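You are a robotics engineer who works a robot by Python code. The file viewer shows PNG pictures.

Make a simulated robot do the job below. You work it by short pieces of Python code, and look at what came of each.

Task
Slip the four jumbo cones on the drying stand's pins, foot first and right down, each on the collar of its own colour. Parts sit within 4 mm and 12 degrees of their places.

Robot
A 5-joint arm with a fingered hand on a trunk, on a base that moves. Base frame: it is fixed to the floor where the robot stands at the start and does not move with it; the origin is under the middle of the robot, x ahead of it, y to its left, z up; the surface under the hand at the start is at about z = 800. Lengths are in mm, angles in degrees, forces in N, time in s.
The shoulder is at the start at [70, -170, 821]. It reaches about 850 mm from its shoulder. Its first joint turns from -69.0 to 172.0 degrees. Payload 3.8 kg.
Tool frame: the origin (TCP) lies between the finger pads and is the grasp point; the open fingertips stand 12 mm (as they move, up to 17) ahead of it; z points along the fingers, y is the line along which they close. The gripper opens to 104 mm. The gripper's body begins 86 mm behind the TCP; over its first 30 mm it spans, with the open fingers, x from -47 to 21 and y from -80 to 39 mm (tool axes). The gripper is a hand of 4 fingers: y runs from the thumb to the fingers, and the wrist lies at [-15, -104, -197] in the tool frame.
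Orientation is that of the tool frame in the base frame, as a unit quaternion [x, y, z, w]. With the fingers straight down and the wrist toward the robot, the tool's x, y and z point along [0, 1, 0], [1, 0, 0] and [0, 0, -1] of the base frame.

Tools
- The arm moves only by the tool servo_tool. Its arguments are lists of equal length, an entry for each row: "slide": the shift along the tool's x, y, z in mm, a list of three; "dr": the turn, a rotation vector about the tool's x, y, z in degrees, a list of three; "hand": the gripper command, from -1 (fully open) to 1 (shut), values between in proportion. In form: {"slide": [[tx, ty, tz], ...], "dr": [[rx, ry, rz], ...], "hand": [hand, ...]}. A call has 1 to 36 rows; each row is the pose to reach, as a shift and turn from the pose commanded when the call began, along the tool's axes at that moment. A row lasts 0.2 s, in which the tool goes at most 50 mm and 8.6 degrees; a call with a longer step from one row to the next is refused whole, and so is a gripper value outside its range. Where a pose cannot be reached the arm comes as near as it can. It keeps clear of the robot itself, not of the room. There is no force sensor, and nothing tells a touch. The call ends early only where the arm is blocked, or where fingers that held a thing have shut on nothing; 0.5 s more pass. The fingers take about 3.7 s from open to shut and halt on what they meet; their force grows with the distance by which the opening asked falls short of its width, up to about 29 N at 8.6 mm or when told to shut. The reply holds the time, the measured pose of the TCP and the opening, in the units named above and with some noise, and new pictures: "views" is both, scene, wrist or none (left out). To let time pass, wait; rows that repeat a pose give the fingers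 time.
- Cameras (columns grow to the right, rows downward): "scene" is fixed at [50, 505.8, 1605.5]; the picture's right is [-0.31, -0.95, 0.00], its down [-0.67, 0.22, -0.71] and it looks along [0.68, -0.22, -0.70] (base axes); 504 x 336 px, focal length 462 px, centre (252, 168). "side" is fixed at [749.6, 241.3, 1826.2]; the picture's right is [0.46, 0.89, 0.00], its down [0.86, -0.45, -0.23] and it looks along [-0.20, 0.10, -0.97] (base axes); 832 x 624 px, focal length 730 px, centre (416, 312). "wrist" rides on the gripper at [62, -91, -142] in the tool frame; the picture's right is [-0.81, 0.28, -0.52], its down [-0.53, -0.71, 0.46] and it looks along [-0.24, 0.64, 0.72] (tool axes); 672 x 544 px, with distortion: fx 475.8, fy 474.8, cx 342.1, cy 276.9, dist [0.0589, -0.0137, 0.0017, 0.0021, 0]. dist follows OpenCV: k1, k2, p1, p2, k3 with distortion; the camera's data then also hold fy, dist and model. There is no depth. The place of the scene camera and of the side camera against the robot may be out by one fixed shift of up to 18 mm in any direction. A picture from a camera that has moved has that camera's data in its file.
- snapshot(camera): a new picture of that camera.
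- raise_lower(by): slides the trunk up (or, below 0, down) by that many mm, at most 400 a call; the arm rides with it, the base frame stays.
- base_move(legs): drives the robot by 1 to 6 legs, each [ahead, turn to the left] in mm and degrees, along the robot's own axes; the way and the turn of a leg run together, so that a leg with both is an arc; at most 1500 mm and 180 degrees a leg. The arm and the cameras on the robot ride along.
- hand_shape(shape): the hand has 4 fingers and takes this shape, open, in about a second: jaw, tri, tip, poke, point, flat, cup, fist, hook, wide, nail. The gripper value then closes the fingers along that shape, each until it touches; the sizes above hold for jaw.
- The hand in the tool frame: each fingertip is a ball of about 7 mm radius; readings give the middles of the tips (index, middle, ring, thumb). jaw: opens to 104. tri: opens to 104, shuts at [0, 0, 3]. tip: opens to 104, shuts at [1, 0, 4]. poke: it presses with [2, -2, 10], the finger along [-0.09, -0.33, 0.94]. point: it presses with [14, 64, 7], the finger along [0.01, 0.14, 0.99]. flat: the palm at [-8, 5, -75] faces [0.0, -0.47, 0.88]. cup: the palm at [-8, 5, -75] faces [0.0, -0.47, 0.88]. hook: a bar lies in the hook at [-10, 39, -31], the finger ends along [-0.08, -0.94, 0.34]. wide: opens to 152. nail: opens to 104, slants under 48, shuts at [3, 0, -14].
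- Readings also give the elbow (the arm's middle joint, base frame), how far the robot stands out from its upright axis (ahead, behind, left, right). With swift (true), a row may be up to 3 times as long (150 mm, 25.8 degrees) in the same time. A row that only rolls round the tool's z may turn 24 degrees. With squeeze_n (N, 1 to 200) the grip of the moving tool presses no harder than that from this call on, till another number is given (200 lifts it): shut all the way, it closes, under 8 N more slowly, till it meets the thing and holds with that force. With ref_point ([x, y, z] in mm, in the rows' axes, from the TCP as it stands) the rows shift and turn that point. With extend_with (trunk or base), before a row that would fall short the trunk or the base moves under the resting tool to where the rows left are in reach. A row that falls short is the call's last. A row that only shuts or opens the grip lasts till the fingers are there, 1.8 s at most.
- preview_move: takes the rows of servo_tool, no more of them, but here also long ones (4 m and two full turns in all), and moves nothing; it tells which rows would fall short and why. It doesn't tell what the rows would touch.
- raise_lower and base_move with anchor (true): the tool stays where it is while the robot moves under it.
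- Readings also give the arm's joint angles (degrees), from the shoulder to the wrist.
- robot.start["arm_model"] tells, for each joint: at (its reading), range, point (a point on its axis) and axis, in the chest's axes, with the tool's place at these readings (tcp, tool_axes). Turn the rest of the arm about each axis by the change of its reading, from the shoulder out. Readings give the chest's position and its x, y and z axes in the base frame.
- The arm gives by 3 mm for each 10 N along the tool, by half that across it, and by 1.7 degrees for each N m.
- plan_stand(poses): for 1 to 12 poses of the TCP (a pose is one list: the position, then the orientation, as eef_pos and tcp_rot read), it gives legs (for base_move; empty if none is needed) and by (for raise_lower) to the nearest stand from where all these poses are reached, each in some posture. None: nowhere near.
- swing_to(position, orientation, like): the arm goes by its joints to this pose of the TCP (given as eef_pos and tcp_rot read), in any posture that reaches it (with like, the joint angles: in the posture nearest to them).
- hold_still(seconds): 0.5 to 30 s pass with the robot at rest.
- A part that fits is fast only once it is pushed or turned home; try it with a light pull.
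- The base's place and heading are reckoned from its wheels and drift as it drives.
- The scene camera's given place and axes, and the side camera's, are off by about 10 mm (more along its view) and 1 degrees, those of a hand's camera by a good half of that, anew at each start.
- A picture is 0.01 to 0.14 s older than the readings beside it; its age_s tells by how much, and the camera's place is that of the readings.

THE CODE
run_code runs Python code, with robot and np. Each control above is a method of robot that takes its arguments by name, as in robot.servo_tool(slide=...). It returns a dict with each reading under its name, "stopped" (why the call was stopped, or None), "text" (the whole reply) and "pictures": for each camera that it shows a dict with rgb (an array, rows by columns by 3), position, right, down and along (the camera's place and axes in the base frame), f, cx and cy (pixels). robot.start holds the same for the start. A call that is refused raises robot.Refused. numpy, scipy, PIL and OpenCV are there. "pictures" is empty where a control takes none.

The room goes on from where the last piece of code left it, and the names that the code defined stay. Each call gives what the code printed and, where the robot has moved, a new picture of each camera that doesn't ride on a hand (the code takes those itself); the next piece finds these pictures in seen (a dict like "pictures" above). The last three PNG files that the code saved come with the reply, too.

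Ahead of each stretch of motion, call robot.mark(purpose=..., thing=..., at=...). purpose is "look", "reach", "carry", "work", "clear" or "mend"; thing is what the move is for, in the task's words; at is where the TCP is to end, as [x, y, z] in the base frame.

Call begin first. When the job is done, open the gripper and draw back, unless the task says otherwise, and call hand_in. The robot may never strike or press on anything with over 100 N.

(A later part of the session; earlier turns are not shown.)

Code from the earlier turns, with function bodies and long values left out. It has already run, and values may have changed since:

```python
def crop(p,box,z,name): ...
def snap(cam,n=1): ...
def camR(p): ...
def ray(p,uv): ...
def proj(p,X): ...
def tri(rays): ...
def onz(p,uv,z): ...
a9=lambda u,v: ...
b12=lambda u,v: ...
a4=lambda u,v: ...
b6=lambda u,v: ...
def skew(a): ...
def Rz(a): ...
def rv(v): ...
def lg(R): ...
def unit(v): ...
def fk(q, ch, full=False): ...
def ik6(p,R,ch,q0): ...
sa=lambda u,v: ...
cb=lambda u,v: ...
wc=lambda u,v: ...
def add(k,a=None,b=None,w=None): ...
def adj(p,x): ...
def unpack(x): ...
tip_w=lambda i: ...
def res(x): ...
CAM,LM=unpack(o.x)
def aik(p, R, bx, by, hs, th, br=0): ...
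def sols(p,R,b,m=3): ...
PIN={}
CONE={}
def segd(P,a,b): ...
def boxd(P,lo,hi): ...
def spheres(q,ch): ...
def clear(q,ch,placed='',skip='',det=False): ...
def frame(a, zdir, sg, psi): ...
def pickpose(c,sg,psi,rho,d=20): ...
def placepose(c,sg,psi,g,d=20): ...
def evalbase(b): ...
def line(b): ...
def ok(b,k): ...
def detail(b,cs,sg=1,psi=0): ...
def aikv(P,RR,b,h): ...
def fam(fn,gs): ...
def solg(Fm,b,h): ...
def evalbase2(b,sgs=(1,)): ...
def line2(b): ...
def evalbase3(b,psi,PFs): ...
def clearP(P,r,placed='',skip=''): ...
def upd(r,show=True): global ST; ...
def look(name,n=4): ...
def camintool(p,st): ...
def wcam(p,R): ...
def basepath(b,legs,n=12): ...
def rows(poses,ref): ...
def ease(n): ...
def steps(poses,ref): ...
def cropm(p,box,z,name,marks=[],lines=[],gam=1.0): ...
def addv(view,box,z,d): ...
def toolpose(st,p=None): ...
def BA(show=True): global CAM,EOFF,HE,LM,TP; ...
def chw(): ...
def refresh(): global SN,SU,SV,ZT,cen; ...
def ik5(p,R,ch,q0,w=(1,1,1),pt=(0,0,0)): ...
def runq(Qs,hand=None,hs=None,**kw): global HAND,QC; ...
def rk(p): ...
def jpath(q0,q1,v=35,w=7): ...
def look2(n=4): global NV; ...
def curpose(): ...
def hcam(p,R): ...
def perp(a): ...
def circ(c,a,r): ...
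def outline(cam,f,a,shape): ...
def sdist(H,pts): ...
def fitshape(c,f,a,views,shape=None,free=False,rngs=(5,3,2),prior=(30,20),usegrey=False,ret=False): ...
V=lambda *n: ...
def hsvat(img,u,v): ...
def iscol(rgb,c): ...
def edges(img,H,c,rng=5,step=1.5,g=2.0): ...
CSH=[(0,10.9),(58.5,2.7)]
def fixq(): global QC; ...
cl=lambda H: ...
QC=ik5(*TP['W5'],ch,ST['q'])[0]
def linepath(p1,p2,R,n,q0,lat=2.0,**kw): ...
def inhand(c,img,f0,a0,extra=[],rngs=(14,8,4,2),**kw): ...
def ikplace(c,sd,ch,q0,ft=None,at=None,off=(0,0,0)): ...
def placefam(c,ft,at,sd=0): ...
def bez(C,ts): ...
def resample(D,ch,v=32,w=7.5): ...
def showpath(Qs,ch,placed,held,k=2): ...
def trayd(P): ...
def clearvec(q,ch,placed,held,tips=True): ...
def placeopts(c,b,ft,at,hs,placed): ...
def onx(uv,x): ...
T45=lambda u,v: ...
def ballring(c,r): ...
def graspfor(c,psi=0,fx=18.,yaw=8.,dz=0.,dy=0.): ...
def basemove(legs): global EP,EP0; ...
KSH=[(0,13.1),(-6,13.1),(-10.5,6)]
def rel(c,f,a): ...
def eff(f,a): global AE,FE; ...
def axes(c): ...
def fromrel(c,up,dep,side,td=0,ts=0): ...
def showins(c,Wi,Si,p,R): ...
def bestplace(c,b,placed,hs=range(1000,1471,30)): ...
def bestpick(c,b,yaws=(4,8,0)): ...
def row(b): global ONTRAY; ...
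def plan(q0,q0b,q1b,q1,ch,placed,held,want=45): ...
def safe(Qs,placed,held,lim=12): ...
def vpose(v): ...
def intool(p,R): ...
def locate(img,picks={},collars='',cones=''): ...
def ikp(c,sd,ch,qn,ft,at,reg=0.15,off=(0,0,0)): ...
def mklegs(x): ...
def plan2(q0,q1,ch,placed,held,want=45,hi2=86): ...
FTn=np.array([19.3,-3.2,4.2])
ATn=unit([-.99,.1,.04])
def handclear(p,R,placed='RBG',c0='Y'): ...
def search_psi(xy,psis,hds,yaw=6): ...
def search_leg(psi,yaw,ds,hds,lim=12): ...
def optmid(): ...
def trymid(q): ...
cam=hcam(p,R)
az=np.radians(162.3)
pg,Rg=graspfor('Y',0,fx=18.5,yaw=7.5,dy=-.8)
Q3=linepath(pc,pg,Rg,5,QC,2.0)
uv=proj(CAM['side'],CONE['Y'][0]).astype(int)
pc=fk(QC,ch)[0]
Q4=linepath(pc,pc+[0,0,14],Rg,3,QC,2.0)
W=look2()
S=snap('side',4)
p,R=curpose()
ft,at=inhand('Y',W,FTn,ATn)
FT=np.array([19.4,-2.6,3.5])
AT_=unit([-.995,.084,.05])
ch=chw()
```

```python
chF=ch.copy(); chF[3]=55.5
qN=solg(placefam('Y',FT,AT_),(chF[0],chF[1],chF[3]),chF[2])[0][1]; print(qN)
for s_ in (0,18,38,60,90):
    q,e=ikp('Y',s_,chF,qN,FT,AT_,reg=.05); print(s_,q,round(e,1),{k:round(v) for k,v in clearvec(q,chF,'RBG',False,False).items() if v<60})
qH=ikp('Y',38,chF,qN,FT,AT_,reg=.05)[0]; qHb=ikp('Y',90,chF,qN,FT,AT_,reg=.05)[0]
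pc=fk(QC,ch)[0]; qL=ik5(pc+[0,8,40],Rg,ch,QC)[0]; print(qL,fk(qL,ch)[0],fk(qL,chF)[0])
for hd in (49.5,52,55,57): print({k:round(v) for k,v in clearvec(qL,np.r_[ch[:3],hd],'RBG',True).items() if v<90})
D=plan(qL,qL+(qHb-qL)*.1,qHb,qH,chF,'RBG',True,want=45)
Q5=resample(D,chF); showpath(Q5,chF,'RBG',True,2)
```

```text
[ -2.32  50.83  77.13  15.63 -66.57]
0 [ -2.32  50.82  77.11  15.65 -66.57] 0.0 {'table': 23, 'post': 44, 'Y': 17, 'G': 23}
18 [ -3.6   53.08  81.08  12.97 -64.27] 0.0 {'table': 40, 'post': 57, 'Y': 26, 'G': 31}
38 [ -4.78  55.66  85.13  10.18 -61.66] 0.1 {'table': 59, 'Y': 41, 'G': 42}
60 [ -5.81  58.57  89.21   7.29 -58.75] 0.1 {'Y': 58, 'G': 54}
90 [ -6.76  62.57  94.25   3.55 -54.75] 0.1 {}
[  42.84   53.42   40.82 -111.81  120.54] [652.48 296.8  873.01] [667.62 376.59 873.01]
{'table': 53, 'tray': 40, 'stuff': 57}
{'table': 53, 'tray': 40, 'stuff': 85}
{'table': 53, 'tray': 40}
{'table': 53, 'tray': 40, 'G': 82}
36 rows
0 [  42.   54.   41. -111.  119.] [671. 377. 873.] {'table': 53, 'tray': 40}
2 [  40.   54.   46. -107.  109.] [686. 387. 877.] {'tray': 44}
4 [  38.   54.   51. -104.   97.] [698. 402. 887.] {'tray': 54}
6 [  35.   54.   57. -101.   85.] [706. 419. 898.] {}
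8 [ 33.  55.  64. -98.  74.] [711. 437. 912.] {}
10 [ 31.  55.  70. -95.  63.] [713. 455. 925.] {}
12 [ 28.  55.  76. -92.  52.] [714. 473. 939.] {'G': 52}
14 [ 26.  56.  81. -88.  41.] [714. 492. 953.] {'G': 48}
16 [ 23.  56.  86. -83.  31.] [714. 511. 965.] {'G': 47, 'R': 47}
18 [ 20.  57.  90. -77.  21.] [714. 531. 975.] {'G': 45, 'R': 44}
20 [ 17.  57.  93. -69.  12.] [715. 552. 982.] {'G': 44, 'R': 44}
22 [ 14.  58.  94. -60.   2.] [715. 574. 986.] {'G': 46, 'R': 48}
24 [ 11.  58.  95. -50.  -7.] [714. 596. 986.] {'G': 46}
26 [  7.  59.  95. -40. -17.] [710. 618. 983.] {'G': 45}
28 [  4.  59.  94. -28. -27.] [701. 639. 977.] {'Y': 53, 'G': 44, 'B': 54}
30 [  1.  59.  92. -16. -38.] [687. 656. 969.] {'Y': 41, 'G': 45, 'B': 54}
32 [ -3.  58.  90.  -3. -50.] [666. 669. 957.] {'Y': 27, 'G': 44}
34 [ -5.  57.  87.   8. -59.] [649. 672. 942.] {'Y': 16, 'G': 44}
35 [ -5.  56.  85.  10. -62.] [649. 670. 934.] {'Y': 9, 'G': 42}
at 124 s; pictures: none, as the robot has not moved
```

```python
qL=np.array([41.5,53.5,43,-110.,116]); print(fk(qL,ch)[0],{k:round(v) for k,v in clearvec(qL,ch,'RBG',True).items() if v<90},{k:round(v) for k,v in clearvec(qL,np.r_[ch[:3],57],'RBG',True).items() if v<90})
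Q5=[QC+(qL-QC)*t for t in ease(4)]
assert safe(Q5,'RBG',True,lim=5)
robot.mark(purpose='carry',thing='yellow cone',at=rk(fk(qN,chF)[0]))
r=runq(Q5,hand=1)
assert r['stopped'] is None and ST['w']>9
basemove([[0,6.2]])
W=look2(); ft,at=inhand('Y',W,FT,AT_,rngs=(5,3,2))
p,R=curpose(); cam=hcam(p,R)
cropm(W,(0,0,672,544),1.6,'b.png',gam=.8,marks=[proj(cam,v) for k,v in LM.items() if (v-cam['position'])@cam['along']>60])
```

```text
[659.85 299.96 873.52] {'table': 53, 'tray': 41, 'stuff': 60} {'table': 53, 'tray': 41, 'G': 81}
every row is in reach [8, 20, 33, 41]
t 125.4 stop None p [656.7 302.  871.1] q [  41.7   53.6   42.2 -109.4  115.9] ch [-111.    482.5  1184.8    49.88] w 12.3 fk-p [0.03 0.45 0.94] [-0.07  0.04 -0.01]
  dq [ 0.2  0.1 -0.8  0.6 -0.1] dp [ 0.61 -2.51 -1.46] ['fingertips: [[8.3, 12.2, 5.0], [-9.7, 11.7, 4.0], [-25.3, -8.0, -58.1], [-0.5, -15.9, 2.6]]']
t 126.5 stop None p [672.6 386.4 870.7] q [  41.8   53.6   42.2 -109.3  115.9] ch [-111.8   482.6  1184.4    56.06] w 12.1 fk-p [-1.06  0.38  1.43] [-0.01  0.16 -0.03]
chest [-106.78  482.03 1184.4    55.73] dq [ 0.3  0.1 -0.8  0.7 -0.1]
W44
Y f [696.24 379.53 870.59] a [-0.972, 0.131, -0.193] az 172.3 el -11.2  n [119] med 0.13 sd [0.1  0.13 0.24 0.29 0.4 ]
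  in tool f [19.37 -2.69  3.35] a [-0.993, 0.095, 0.065] psi -3.8 yaw 5.5
   tip 0 along 12.5 radial [ 1.37 13.69  0.83] gap 4.6
   tip 1 along 30.3 radial [ 1.02 11.5  -1.33] gap 5.0
   tip 3 along 18.4 radial [ -1.57 -14.97  -1.95] gap 6.9
at 126 s; pictures: scene, side, a.png, b.png
```

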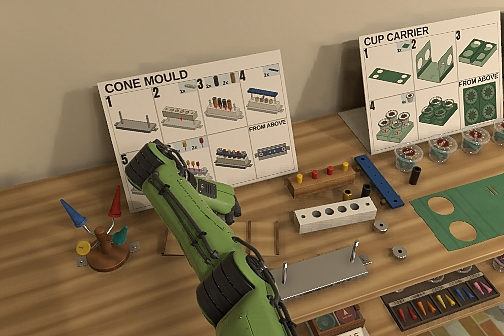

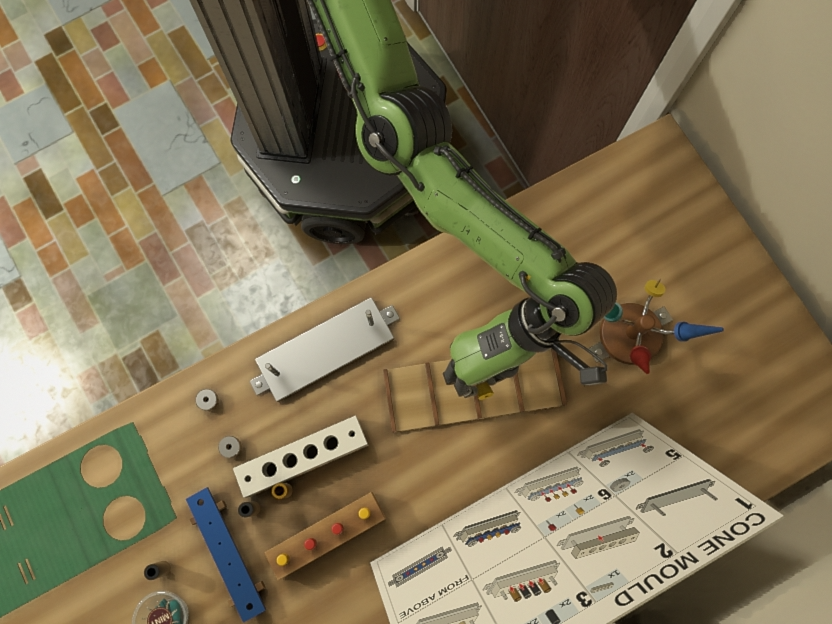

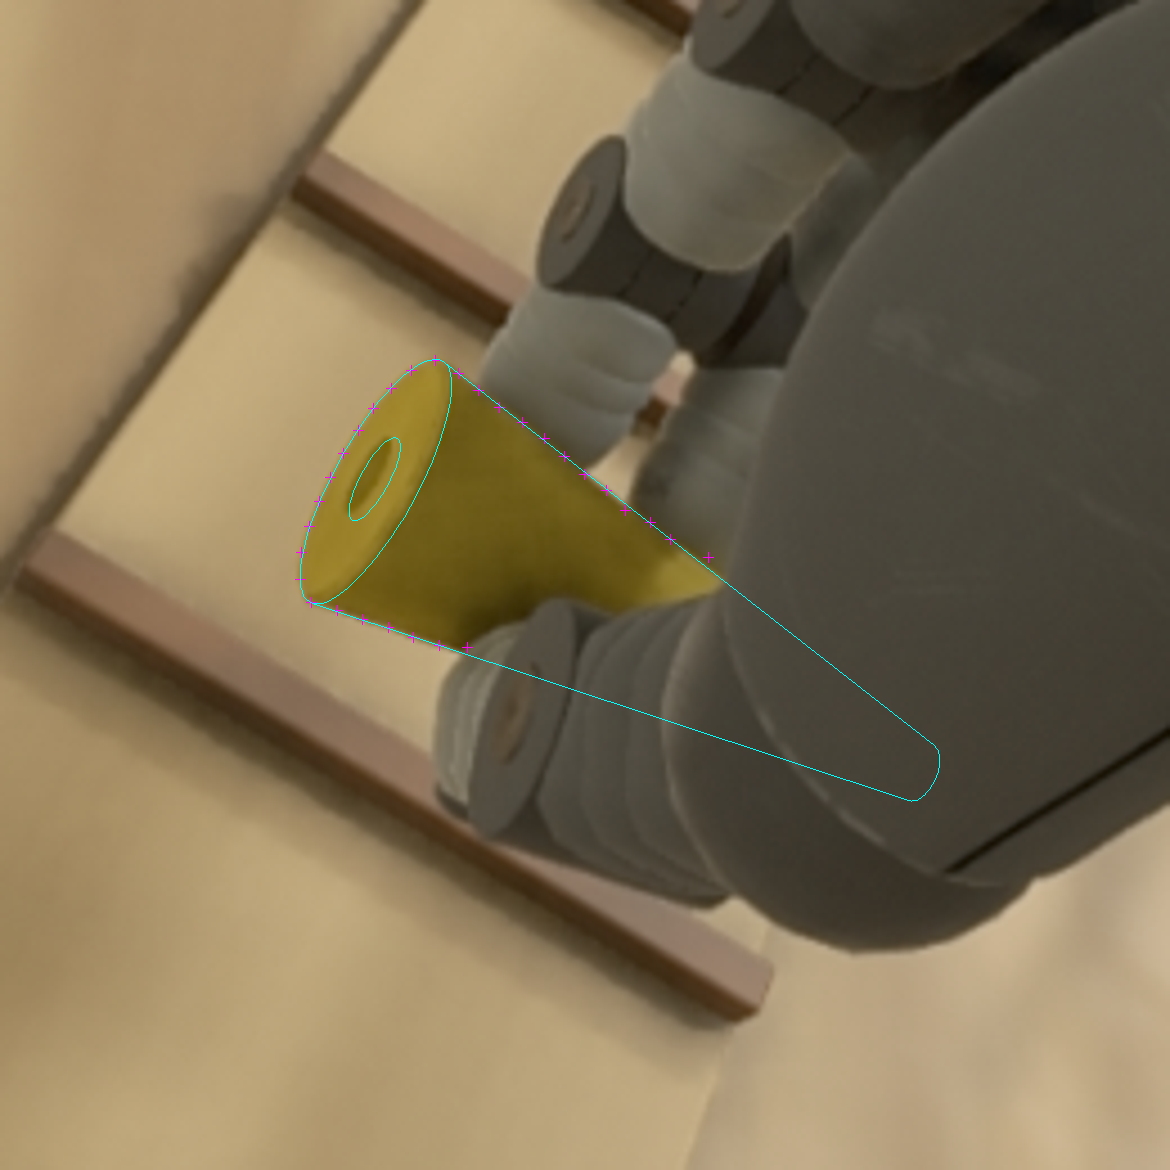

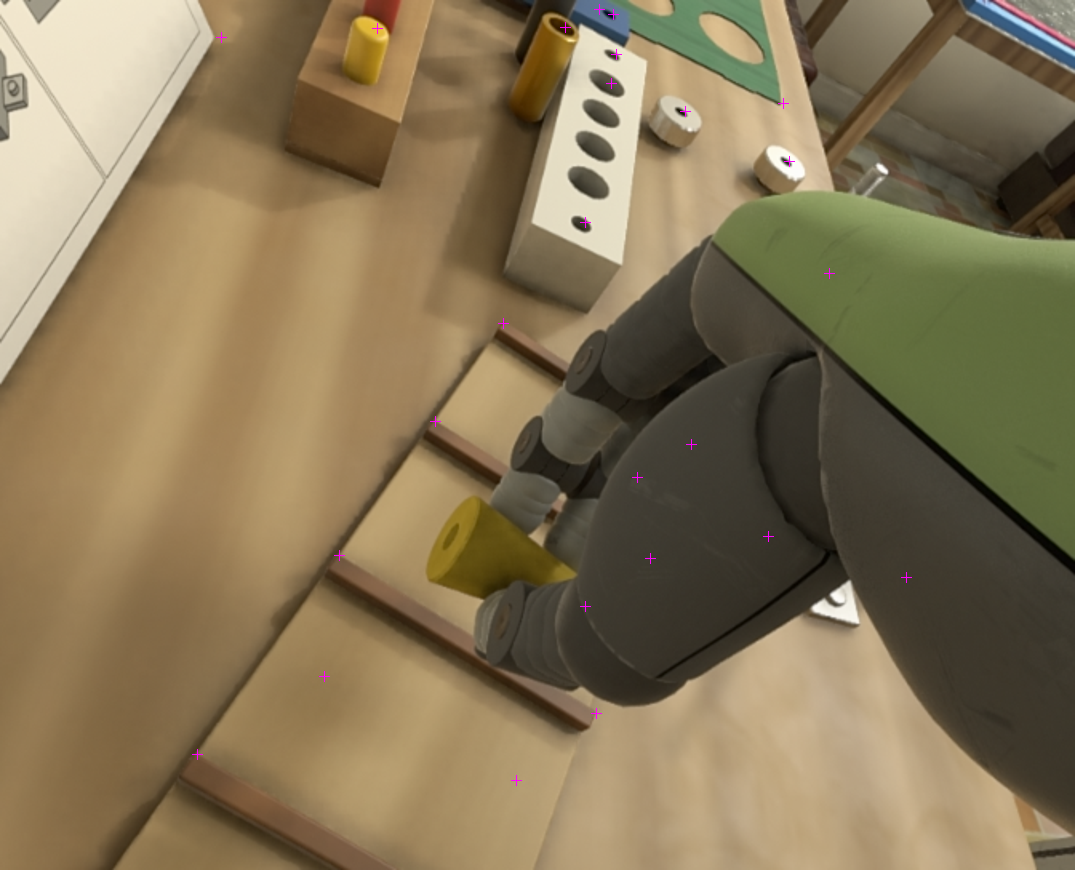

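```python
FT=np.array([19.4,-2.7,3.4]); AT_=unit([-.994,.09,.057])
fixq(); ch=chw()
g_,qN=solg(placefam('Y',FT,AT_),(ch[0],ch[1],ch[3]),ch[2])[0]; print(g_,qN,{k:round(v) for k,v in clearvec(qN,ch,'RBG',False,False).items() if v<60})
qH=ikp('Y',38,ch,qN,FT,AT_,reg=.05)[0]; qHb=ikp('Y',95,ch,qN,FT,AT_,reg=.05)[0]
D=plan(QC,QC+(qHb-QC)*.1,qHb,qH,ch,'RBG',True,want=50)
Q6=resample(D,ch,w=7.7); showpath(Q6,ch,'RBG',True,2); 
if len(Q6)<=36: safe(Q6,'RBG',True)
```

```text
-116.24177300255691 [ -2.53  51.31  76.45  16.97 -66.01] {'table': 22, 'post': 43, 'Y': 17, 'G': 22}
35 rows
0 [  41.   54.   43. -108.  114.] [680. 382. 872.] {'table': 51, 'tray': 39}
2 [  39.   54.   47. -105.  104.] [693. 391. 878.] {'tray': 45}
4 [  37.   55.   53. -102.   92.] [703. 406. 891.] {}
6 [ 34.  55.  60. -99.  80.] [710. 423. 905.] {}
8 [ 32.  55.  66. -97.  68.] [713. 440. 920.] {}
10 [ 29.  56.  72. -94.  57.] [713. 459. 935.] {}
12 [ 27.  56.  78. -91.  46.] [713. 478. 950.] {'G': 55}
14 [ 24.  57.  84. -87.  36.] [712. 497. 964.] {'G': 53}
16 [ 22.  57.  89. -82.  26.] [712. 518. 976.] {'G': 50, 'R': 50}
18 [ 19.  58.  92. -75.  16.] [712. 540. 986.] {'G': 49, 'R': 48}
20 [ 16.  58.  95. -66.   7.] [713. 564. 992.] {'G': 50, 'R': 50}
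22 [ 12.  59.  96. -56.  -2.] [714. 587. 993.] {'G': 53}
24 [  9.  59.  96. -45. -11.] [712. 611. 991.] {'G': 52}
26 [  6.  59.  95. -33. -21.] [705. 632. 986.] {'G': 50}
28 [  2.  60.  93. -21. -31.] [694. 651. 978.] {'Y': 50, 'G': 49}
30 [ -1.  60.  91.  -8. -42.] [676. 666. 966.] {'Y': 37, 'G': 45}
32 [ -4.  59.  88.   5. -54.] [656. 673. 951.] {'Y': 23, 'G': 43}
34 [ -5.  56.  84.  12. -61.] [649. 670. 934.] {'Y': 9, 'G': 41}
would fall short: row 27 (row 27: the arm can't take that pose from this posture; short by 12.0 mm and 352.0 degrees; another posture of the arm reaches the last pose; with extend_with the robot looks for a place from which the rows are in reach) [39, 41, 45, 51, 58, 65, 72, 69, 66, 63, 60, 57, 55, 53, 53, 52, 50, 49, 48, 49, 50, 51, 53, 53, 52, 51, 50, 49, 49, 44, 37, 30, 23, 16, 9]
at 126 s; pictures: scene, side
```

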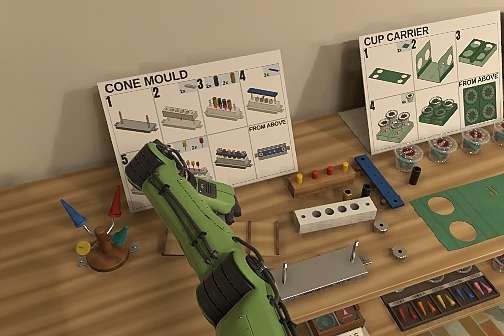

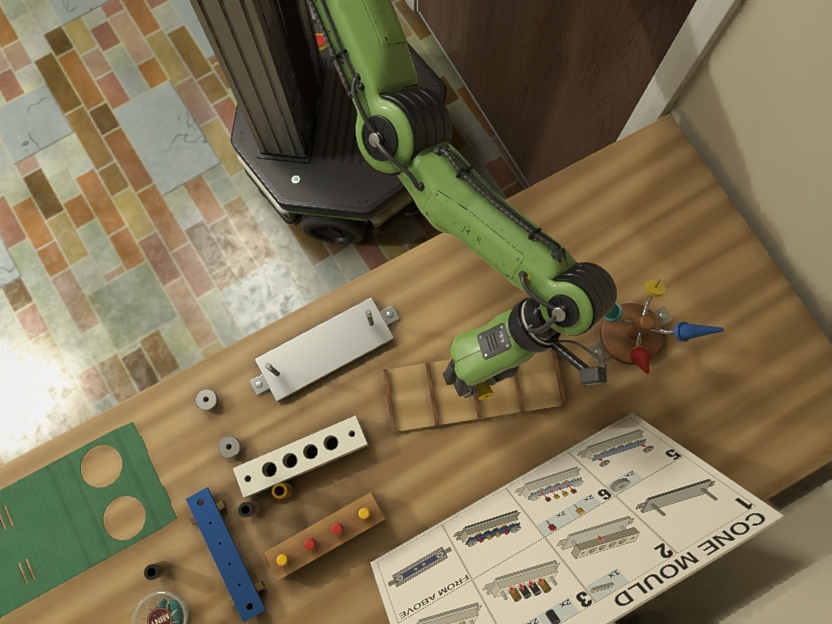

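```python
rows_old=rows
def rows(PS,ref):
    sl,dr=rows_old(PS,ref); out=[]; prev=np.zeros(3)
    for v in dr:
        v=np.array(v,float); n=np.linalg.norm(v)
        if n>90:
            w=v*(1-360/n)
            if np.linalg.norm(w-prev)<np.linalg.norm(v-prev): v=w
        out.append([round(float(x),3) for x in v]); prev=v
    return sl,out
sl_,dr_=rows([fk(q,ch) for q in Q6],fk(QC,ch))
print(np.linalg.norm(dr_,axis=1).round(), np.linalg.norm(np.diff(dr_,axis=0),axis=1).round(1))
safe(Q6,'RBG',True)
```

```text
[  3.   8.  15.  22.  30.  37.  45.  52.  60.  67.  74.  82.  89.  96. 103. 110. 117. 124. 131. 138. 145. 152. 158. 165. 171. 177. 184. 189. 195. 201. 206.
 211. 214. 216. 216.] [ 5.   7.5  7.5  7.5  7.5  7.5  7.5  7.5  7.5  7.5  7.5  7.6  7.6  7.6  7.6  7.7  7.7  7.8  7.9  8.   8.1  8.2  8.4  8.6  8.8  9.2  9.5 10.  10.5 11.2 11.9
 10.9  7.7  2.1]
every row is in reach [39, 41, 45, 51, 58, 65, 72, 69, 66, 63, 60, 57, 55, 53, 53, 52, 50, 49, 48, 49, 50, 51, 53, 53, 52, 51, 50, 49, 49, 44, 37, 30, 23, 16, 9]
at 126 s; pictures: scene, side
```

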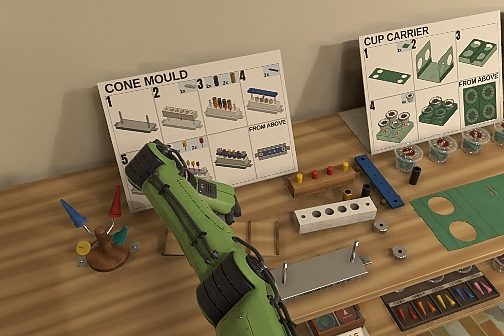

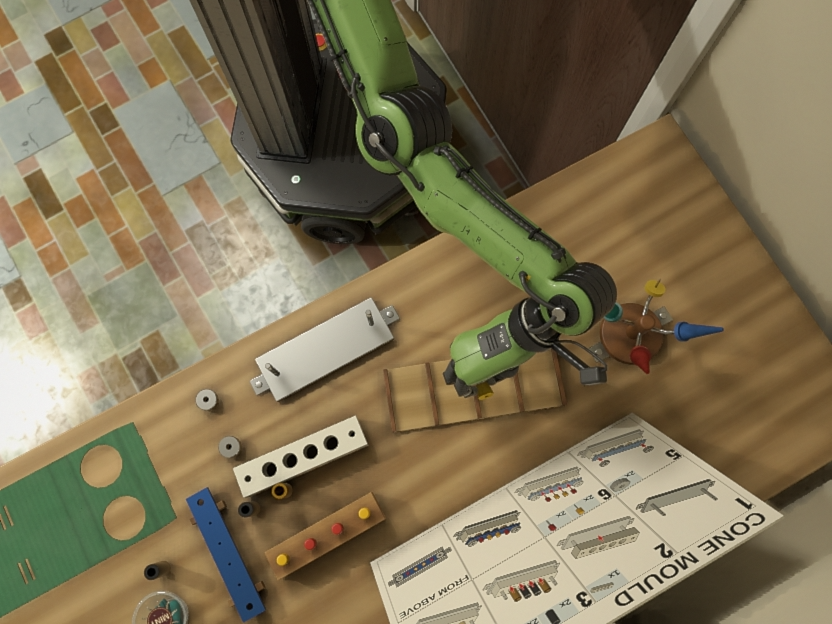

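```python
robot.mark(purpose='carry',thing='yellow cone',at=rk(fk(qN,ch)[0]))
try:
    r=runq(Q6,hand=1)
except robot.Refused as e:
    print('refused',e)
    k=int(np.argmin([np.abs(q-Q6[19]).max() for q in D]))
    Qa=resample(D[:k+1],ch); r=runq(Qa,hand=1)
    assert r['stopped'] is None and ST['w']>8 and np.abs(ST['q']-QC).max()<2.5
    Qb=resample(D[k:],ch); r=runq(Qb,hand=1)
W=look2(); S=snap('side',6); C=snap('scene',6)
p,R=curpose(); cam=hcam(p,R)
ft,at=inhand('Y',W,FT,AT_,rngs=(6,3,2))
showins('Y',W,S,p,R)
```

```text
t 133.8 stop None p [642.4 674.4 934.7] q [ -5.3  56.6  84.7  11.6 -60.6] ch [-112.5   482.2  1183.9    56.02] w 11.9 fk-p [-1.34  0.08 -0.24] [-0.04 -0.18  0.13]
  dq [-0.17  0.24  0.3  -0.16  0.27] dp [-1.07 -0.15  0.62] ['fingertips: [[8.9, 13.3, 4.4], [-9.7, 11.7, 4.0], [-25.3, -8.0, -58.1], [-0.5, -15.9, 2.6]]']
W45
Y f [660.26 666.33 919.13] a [-0.409, 0.261, 0.874] az 147.5 el 61.0  n [61] med 0.10 sd [0.2  0.44 0.23 1.01 0.25]
  in tool f [19.27 -1.02  5.5 ] a [-0.999, 0.031, -0.022] psi 1.3 yaw 1.8
   tip 0 along 10.8 radial [ 0.45 13.99 -0.86] gap 4.6
   tip 1 along 29.4 radial [ 0.38 11.81 -0.85] gap 5.1
   tip 3 along 19.4 radial [ -0.42 -15.48  -2.47] gap 7.5
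at 134 s; pictures: scene, side, c.png, a.png, b.png
```

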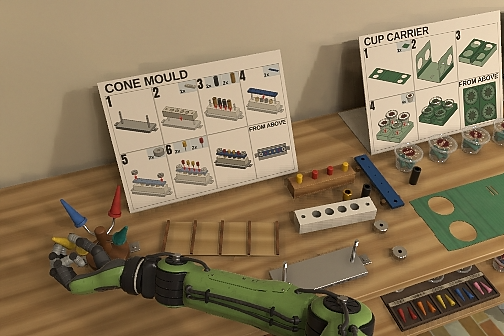

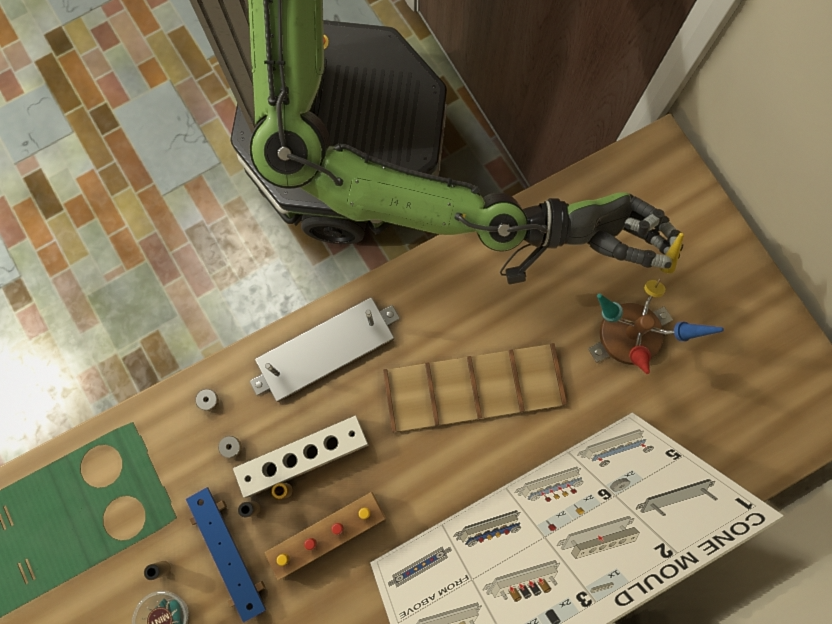

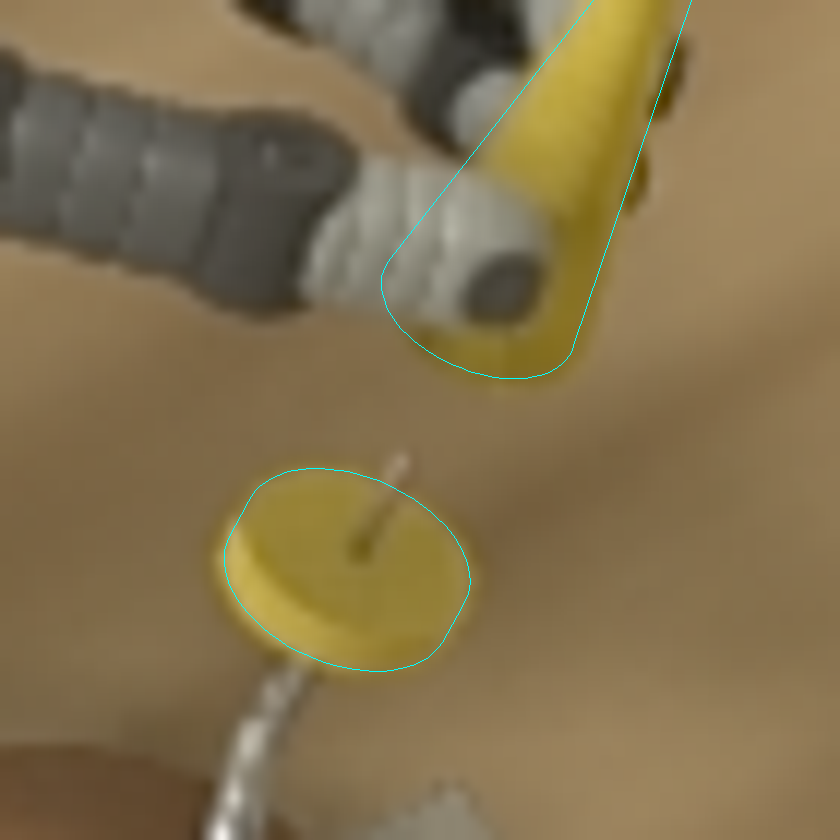

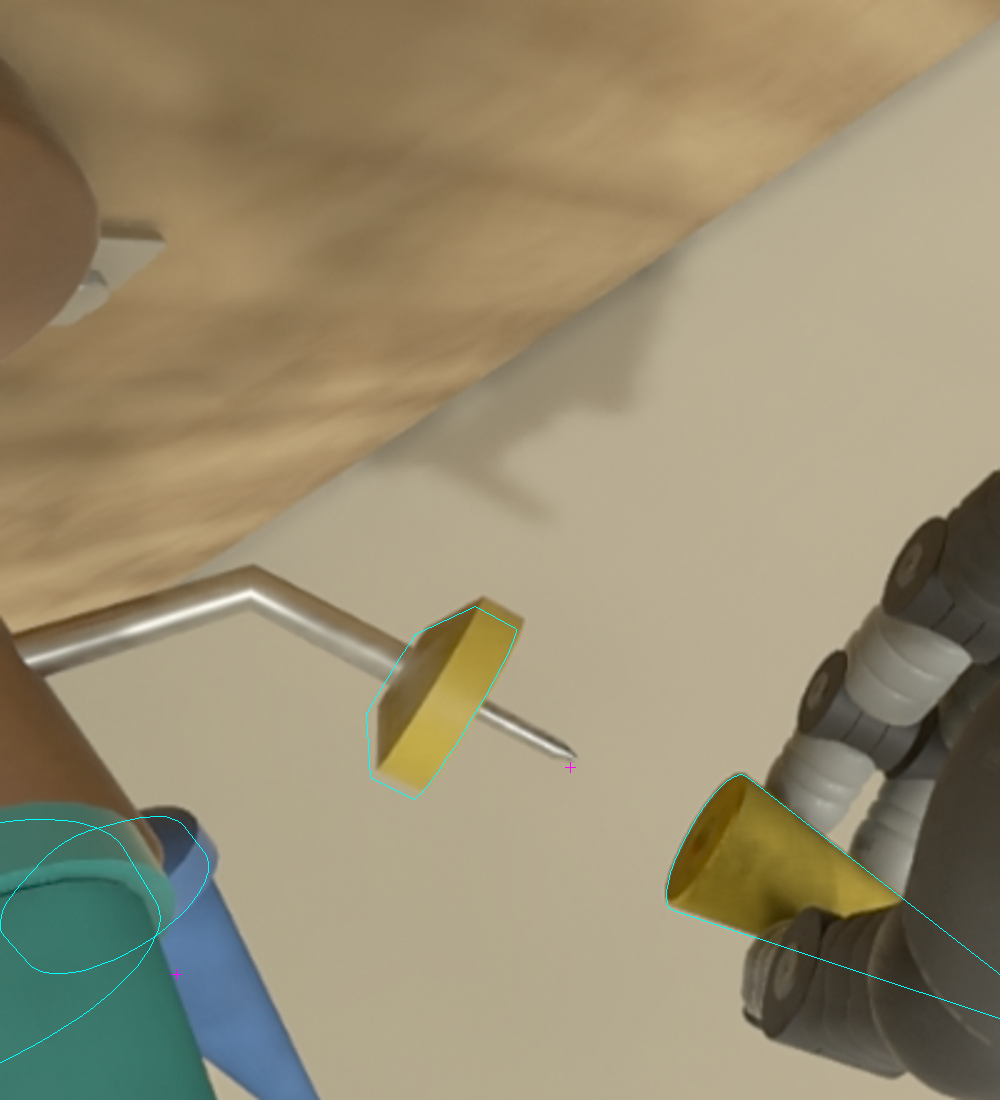

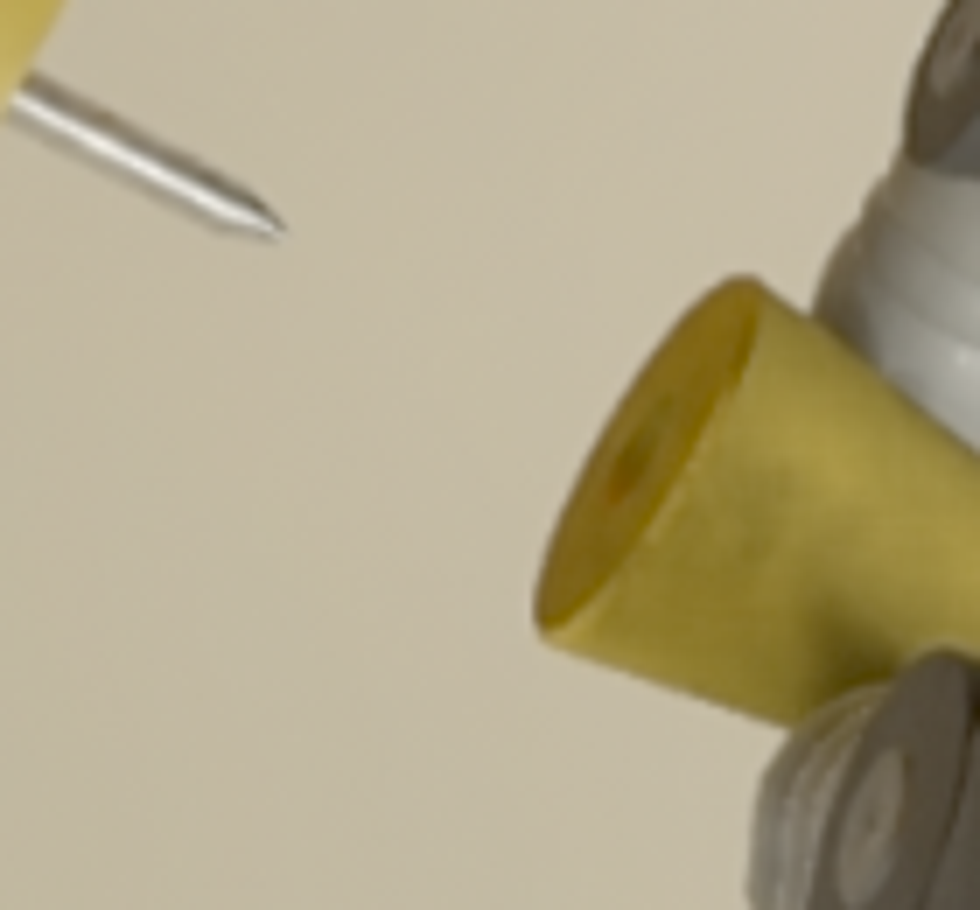

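```python
pl,Rl=locate(W,{'Yt':np.array([231.1,303.4])},collars='Y',cones='BG'); print(pl-p)
cam=hcam(pl,Rl)
f,a,E=fitshape('Y',pl+Rl@FT,Rl@AT_,[(W,cam),(S,CAM['side']),(C,CAM['scene'])],ret=True); rel('Y',f,a); print(Rl.T@(f-pl),Rl.T@a)
f2,a2,E2=fitshape('Y',pl+Rl@FT,Rl@AT_,[(W,cam),(S,CAM['side']),(C,CAM['scene'])],ret=True,usegrey=True); rel('Y',f2,a2); print(Rl.T@(f2-pl),Rl.T@a2)
rel('Y',pl+Rl@FT,Rl@AT_)
uv=proj(CAM['side'],PIN['Y'][0]+45*PIN['Y'][1]).astype(int)
axl=lambda c_:[proj(c_,PIN['Y'][0]+s_*PIN['Y'][1]) for s_ in (0,50,110)]
cropm(S,(uv[0]-42,uv[1]-42,uv[0]+42,uv[1]+42),12,'c.png',gam=.7,lines=[cl(outline(CAM['side'],f2,a2,CSH)),cl(outline(CAM['side'],*PIN['Y'],KSH)),axl(CAM['side'])],marks=list(E2[1][::2]))
uv=proj(CAM['scene'],PIN['Y'][0]+45*PIN['Y'][1]).astype(int)
cropm(C,(uv[0]-35,uv[1]-30,uv[0]+35,uv[1]+30),14,'b.png',gam=.7,lines=[cl(outline(CAM['scene'],f2,a2,CSH)),cl(outline(CAM['scene'],*PIN['Y'],KSH)),axl(CAM['scene'])],marks=list(E2[2][::2]))
cropm(W,(0,200,400,544),3,'a.png',gam=.7,lines=[cl(outline(cam,f2,a2,CSH)),cl(proj(cam,circ(f2,a2,10.9))),axl(cam)]+[cl(outline(cam,*PIN[k],KSH)) for k in 'GBY']+[cl(outline(cam,*PIN[k],CSH)) for k in 'GB'],marks=list(E2[0][::4]))
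```

```text
locate [ 1.87 -0.44  0.89  0.02  0.03 -0.06 -0.15] [44, 52, 64] {'Yt': [0.8, -1.5]}
[ 2.05 -0.53  0.92]
Y f [660.62 663.74 919.86] a [-0.362, 0.305, 0.881] az 139.9 el 61.7  n [57, 78, 25] med 0.34 sd [0.09 0.1  0.07 0.27 0.2 ]
   rel: up 38.43 depth -0.26 side -1.59 | tilt depth -2.0 side -1.5
[19.29 -2.16  3.1 ] [-1.    0.05  0.04]
Y f [661.31 664.37 919.75] a [-0.38, 0.284, 0.88] az 143.2 el 61.6  n [86, 79, 38] med 0.40 sd [0.17 0.23 0.07 0.47 0.14]
   rel: up 38.31 depth 0.66 side -1.71 | tilt depth -3.5 side -1.4
[19.5  -1.8   3.95] [-1.    0.04  0.01]
   rel: up 38.29 depth -0.27 side -2.21 | tilt depth 0.1 side -0.1
at 134 s; pictures: c.png, b.png, a.png
```

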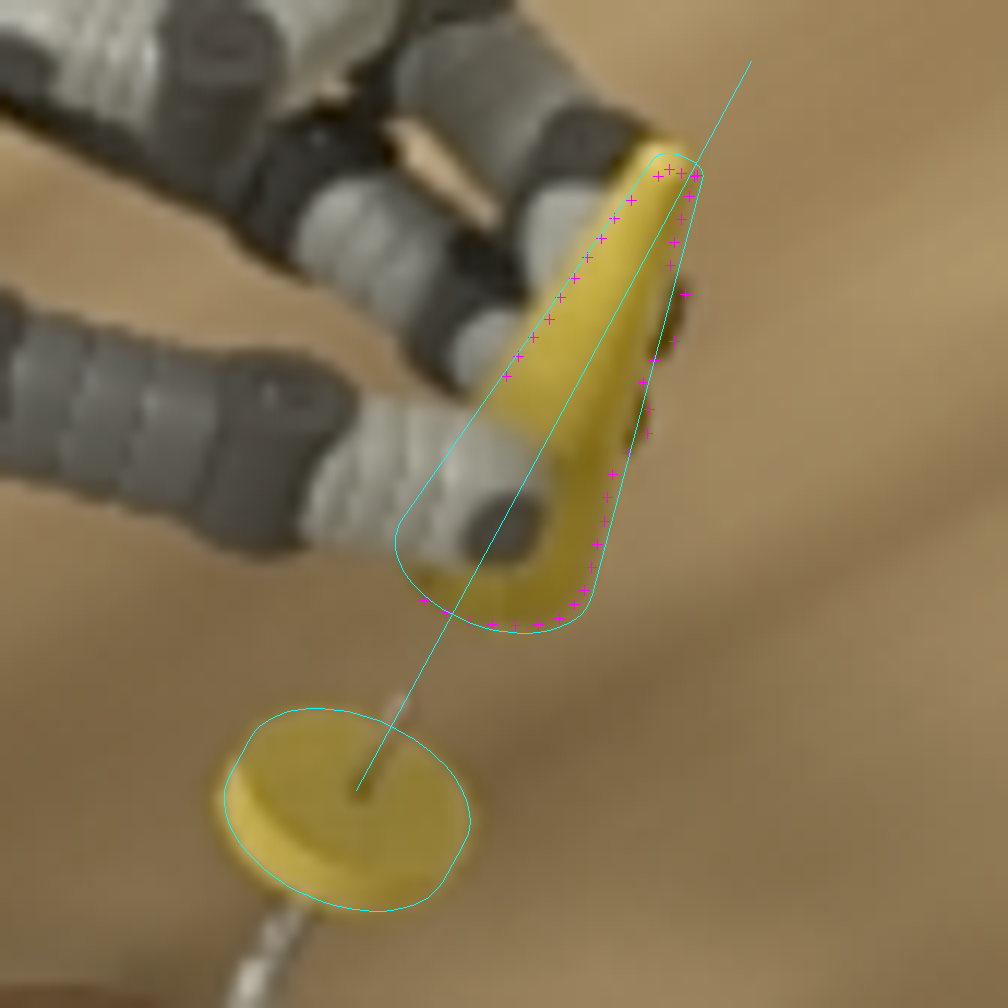

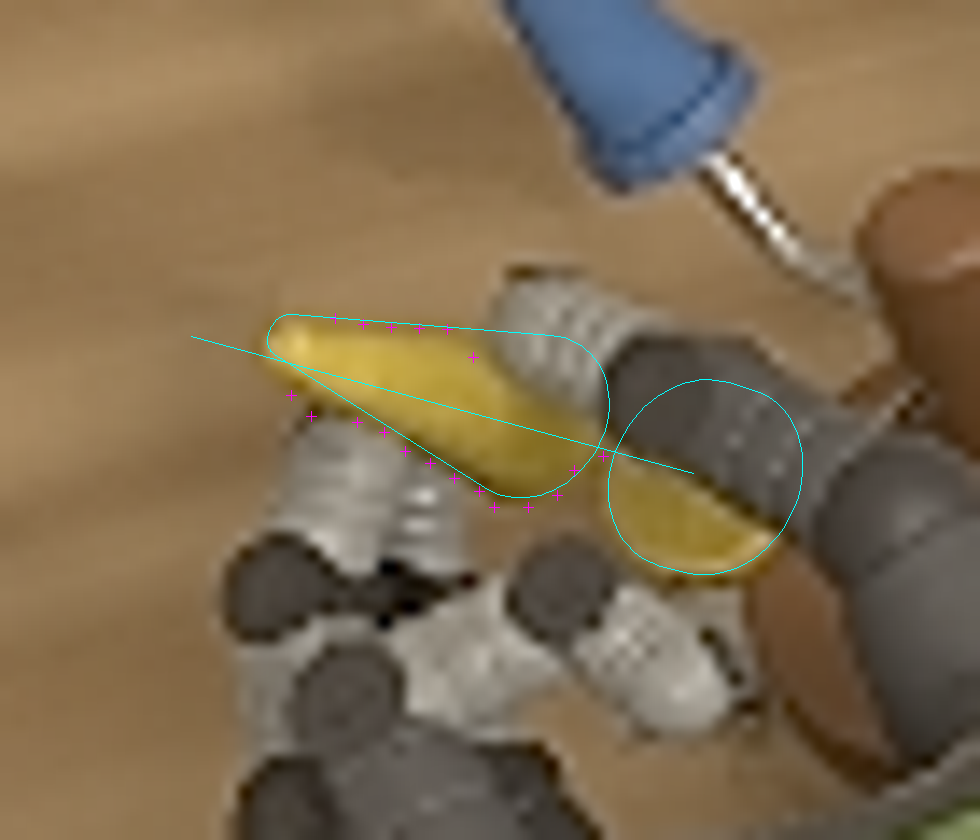

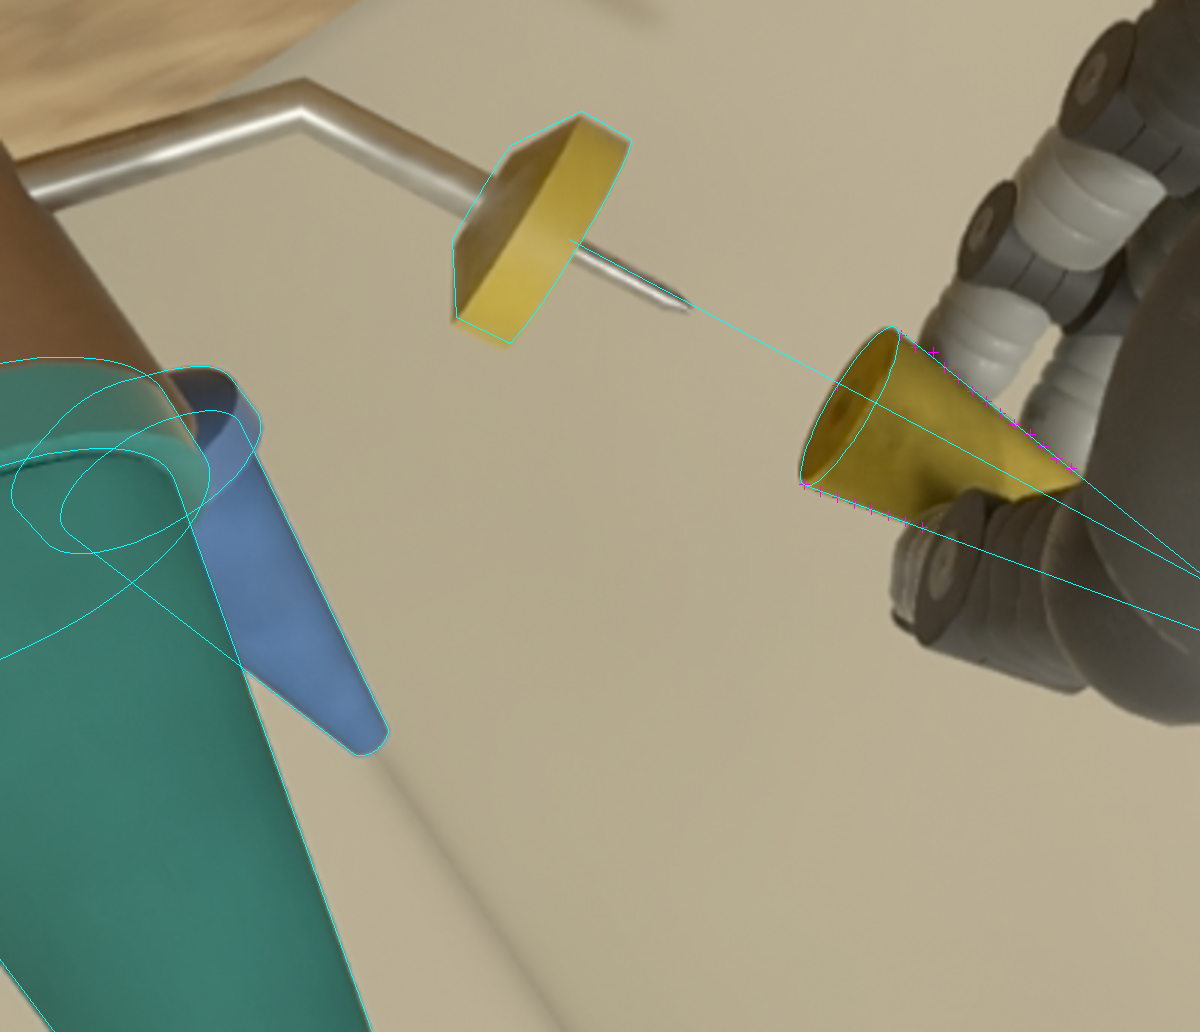

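```python
ch=chw()
eff(*fromrel('Y',38.3,0.3,-1.25,-3.3,-1.0)); print(FE,AE)
g_,qN=solg(placefam('Y',FE,AE),(ch[0],ch[1],ch[3]),ch[2])[0]; print(g_,qN)
for s_ in (38,28,18.5,0):
    q,e=ikp('Y',s_,ch,qN,FE,AE,reg=.05); print(s_,q,round(e,1),{k:round(v) for k,v in clearvec(q,ch,'RBG',False,False).items() if v<60})
intool(*fk(q,ch))
```

```text
[18.84 -3.37  4.83] [-1.    0.05  0.02]
-117.00896453812821 [ -3.17  51.67  79.67  10.76 -66.39]
38 [ -5.37  56.35  87.48   5.17 -61.67] 0.0 {'Y': 42, 'G': 47}
28 [ -4.88  55.1   85.53   6.6  -62.92] 0.0 {'table': 56, 'Y': 34, 'G': 42}
18.5 [ -4.35  53.92  83.61   7.99 -64.1 ] 0.0 {'table': 47, 'post': 59, 'Y': 27, 'G': 35}
0 [ -3.16  51.66  79.64  10.78 -66.38] 0.0 {'table': 29, 'post': 46, 'Y': 17, 'G': 26}
Yt [ 3. -3.  5.]  Gt [ 28. -75. -25.]  Bt [ 32. -23.  79.]  post [ 45. -42.  24.]  Rcone [  35. -127.   67.]  Bcone [  1. -28. 107.]  Gcone [ -5. -99. -34.]
at 134 s; pictures: none, as the robot has not moved
```

```python
q18=ikp('Y',18.5,ch,qN,FE,AE,reg=.05)[0]
robot.mark(purpose='carry',thing='yellow cone',at=rk(fk(qN,ch)[0]))
r=runq([QC+(q18-QC)*t for t in ease(5)],hand=1)
W=look2(); S=snap('side',6); C=snap('scene',6)
p,R=curpose()
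pl,Rl=locate(W,{},collars='Y',cones='BG'); print(pl-p)
cam=hcam(pl,Rl)
FT=np.array([19.4,-1.9,3.7]); AT_=unit([-1,.045,.015])
f2,a2,E2=fitshape('Y',pl+Rl@FT,Rl@AT_,[(W,cam),(S,CAM['side']),(C,CAM['scene'])],ret=True,usegrey=True); rel('Y',f2,a2); print(Rl.T@(f2-pl),Rl.T@a2)
rel('Y',pl+Rl@FT,Rl@AT_)
def showY(s0):
    b,ax=PIN['Y']; f0=b+s0*ax
    uv=proj(CAM['side'],b+35*ax).astype(int)
    cropm(S,(uv[0]-38,uv[1]-38,uv[0]+38,uv[1]+38),13,'c.png',gam=.7,lines=[cl(outline(CAM['side'],f0,ax,CSH)),cl(outline(CAM['side'],*PIN['Y'],KSH))])
    uv=proj(CAM['scene'],b+35*ax).astype(int)
    cropm(C,(uv[0]-30,uv[1]-25,uv[0]+30,uv[1]+25),16,'a.png',gam=.7,lines=[cl(outline(CAM['scene'],f0,ax,CSH)),cl(outline(CAM['scene'],*PIN['Y'],KSH))])
    cropm(W,(190,255,340,395),7,'b.png',gam=.7)
showY(18.5)
```

```text
t 135.1 stop None p [649.  669.4 915.6] q [ -4.4  54.   84.    7.5 -63.8] ch [-112.5   482.2  1183.9    56.02] w 11.9 fk-p [-1.25  0.35  0.78] [-0.03 -0.04  0.02]
  dq [-0.05  0.08  0.39 -0.49  0.3 ] dp [-0.7   0.56  0.66] ['fingertips: [[8.9, 13.3, 4.4], [-9.7, 11.7, 4.0], [-25.3, -8.0, -58.1], [-0.5, -15.9, 2.6]]']
W46
  locate [ 1.81 -0.23  1.62  0.06  0.07 -0.04 -0.08] [29, 49, 73] {}
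[ 1.96 -0.33  1.68]
Y f [667.37 657.24 901.12] a [-0.348, 0.361, 0.865] az 133.9 el 59.9  n [78, 74, 33] med 0.27 sd [0.09 0.14 0.12 0.26 0.14]
   rel: up 17.52 depth -0.09 side -0.36 | tilt depth 1.1 side -0.0
[20.65 -2.4   3.22] [-1.    0.06  0.03]
   rel: up 18.81 depth 0.53 side -0.21 | tilt depth 0.0 side -0.3
at 135 s; pictures: scene, side, c.png, a.png, b.png
```

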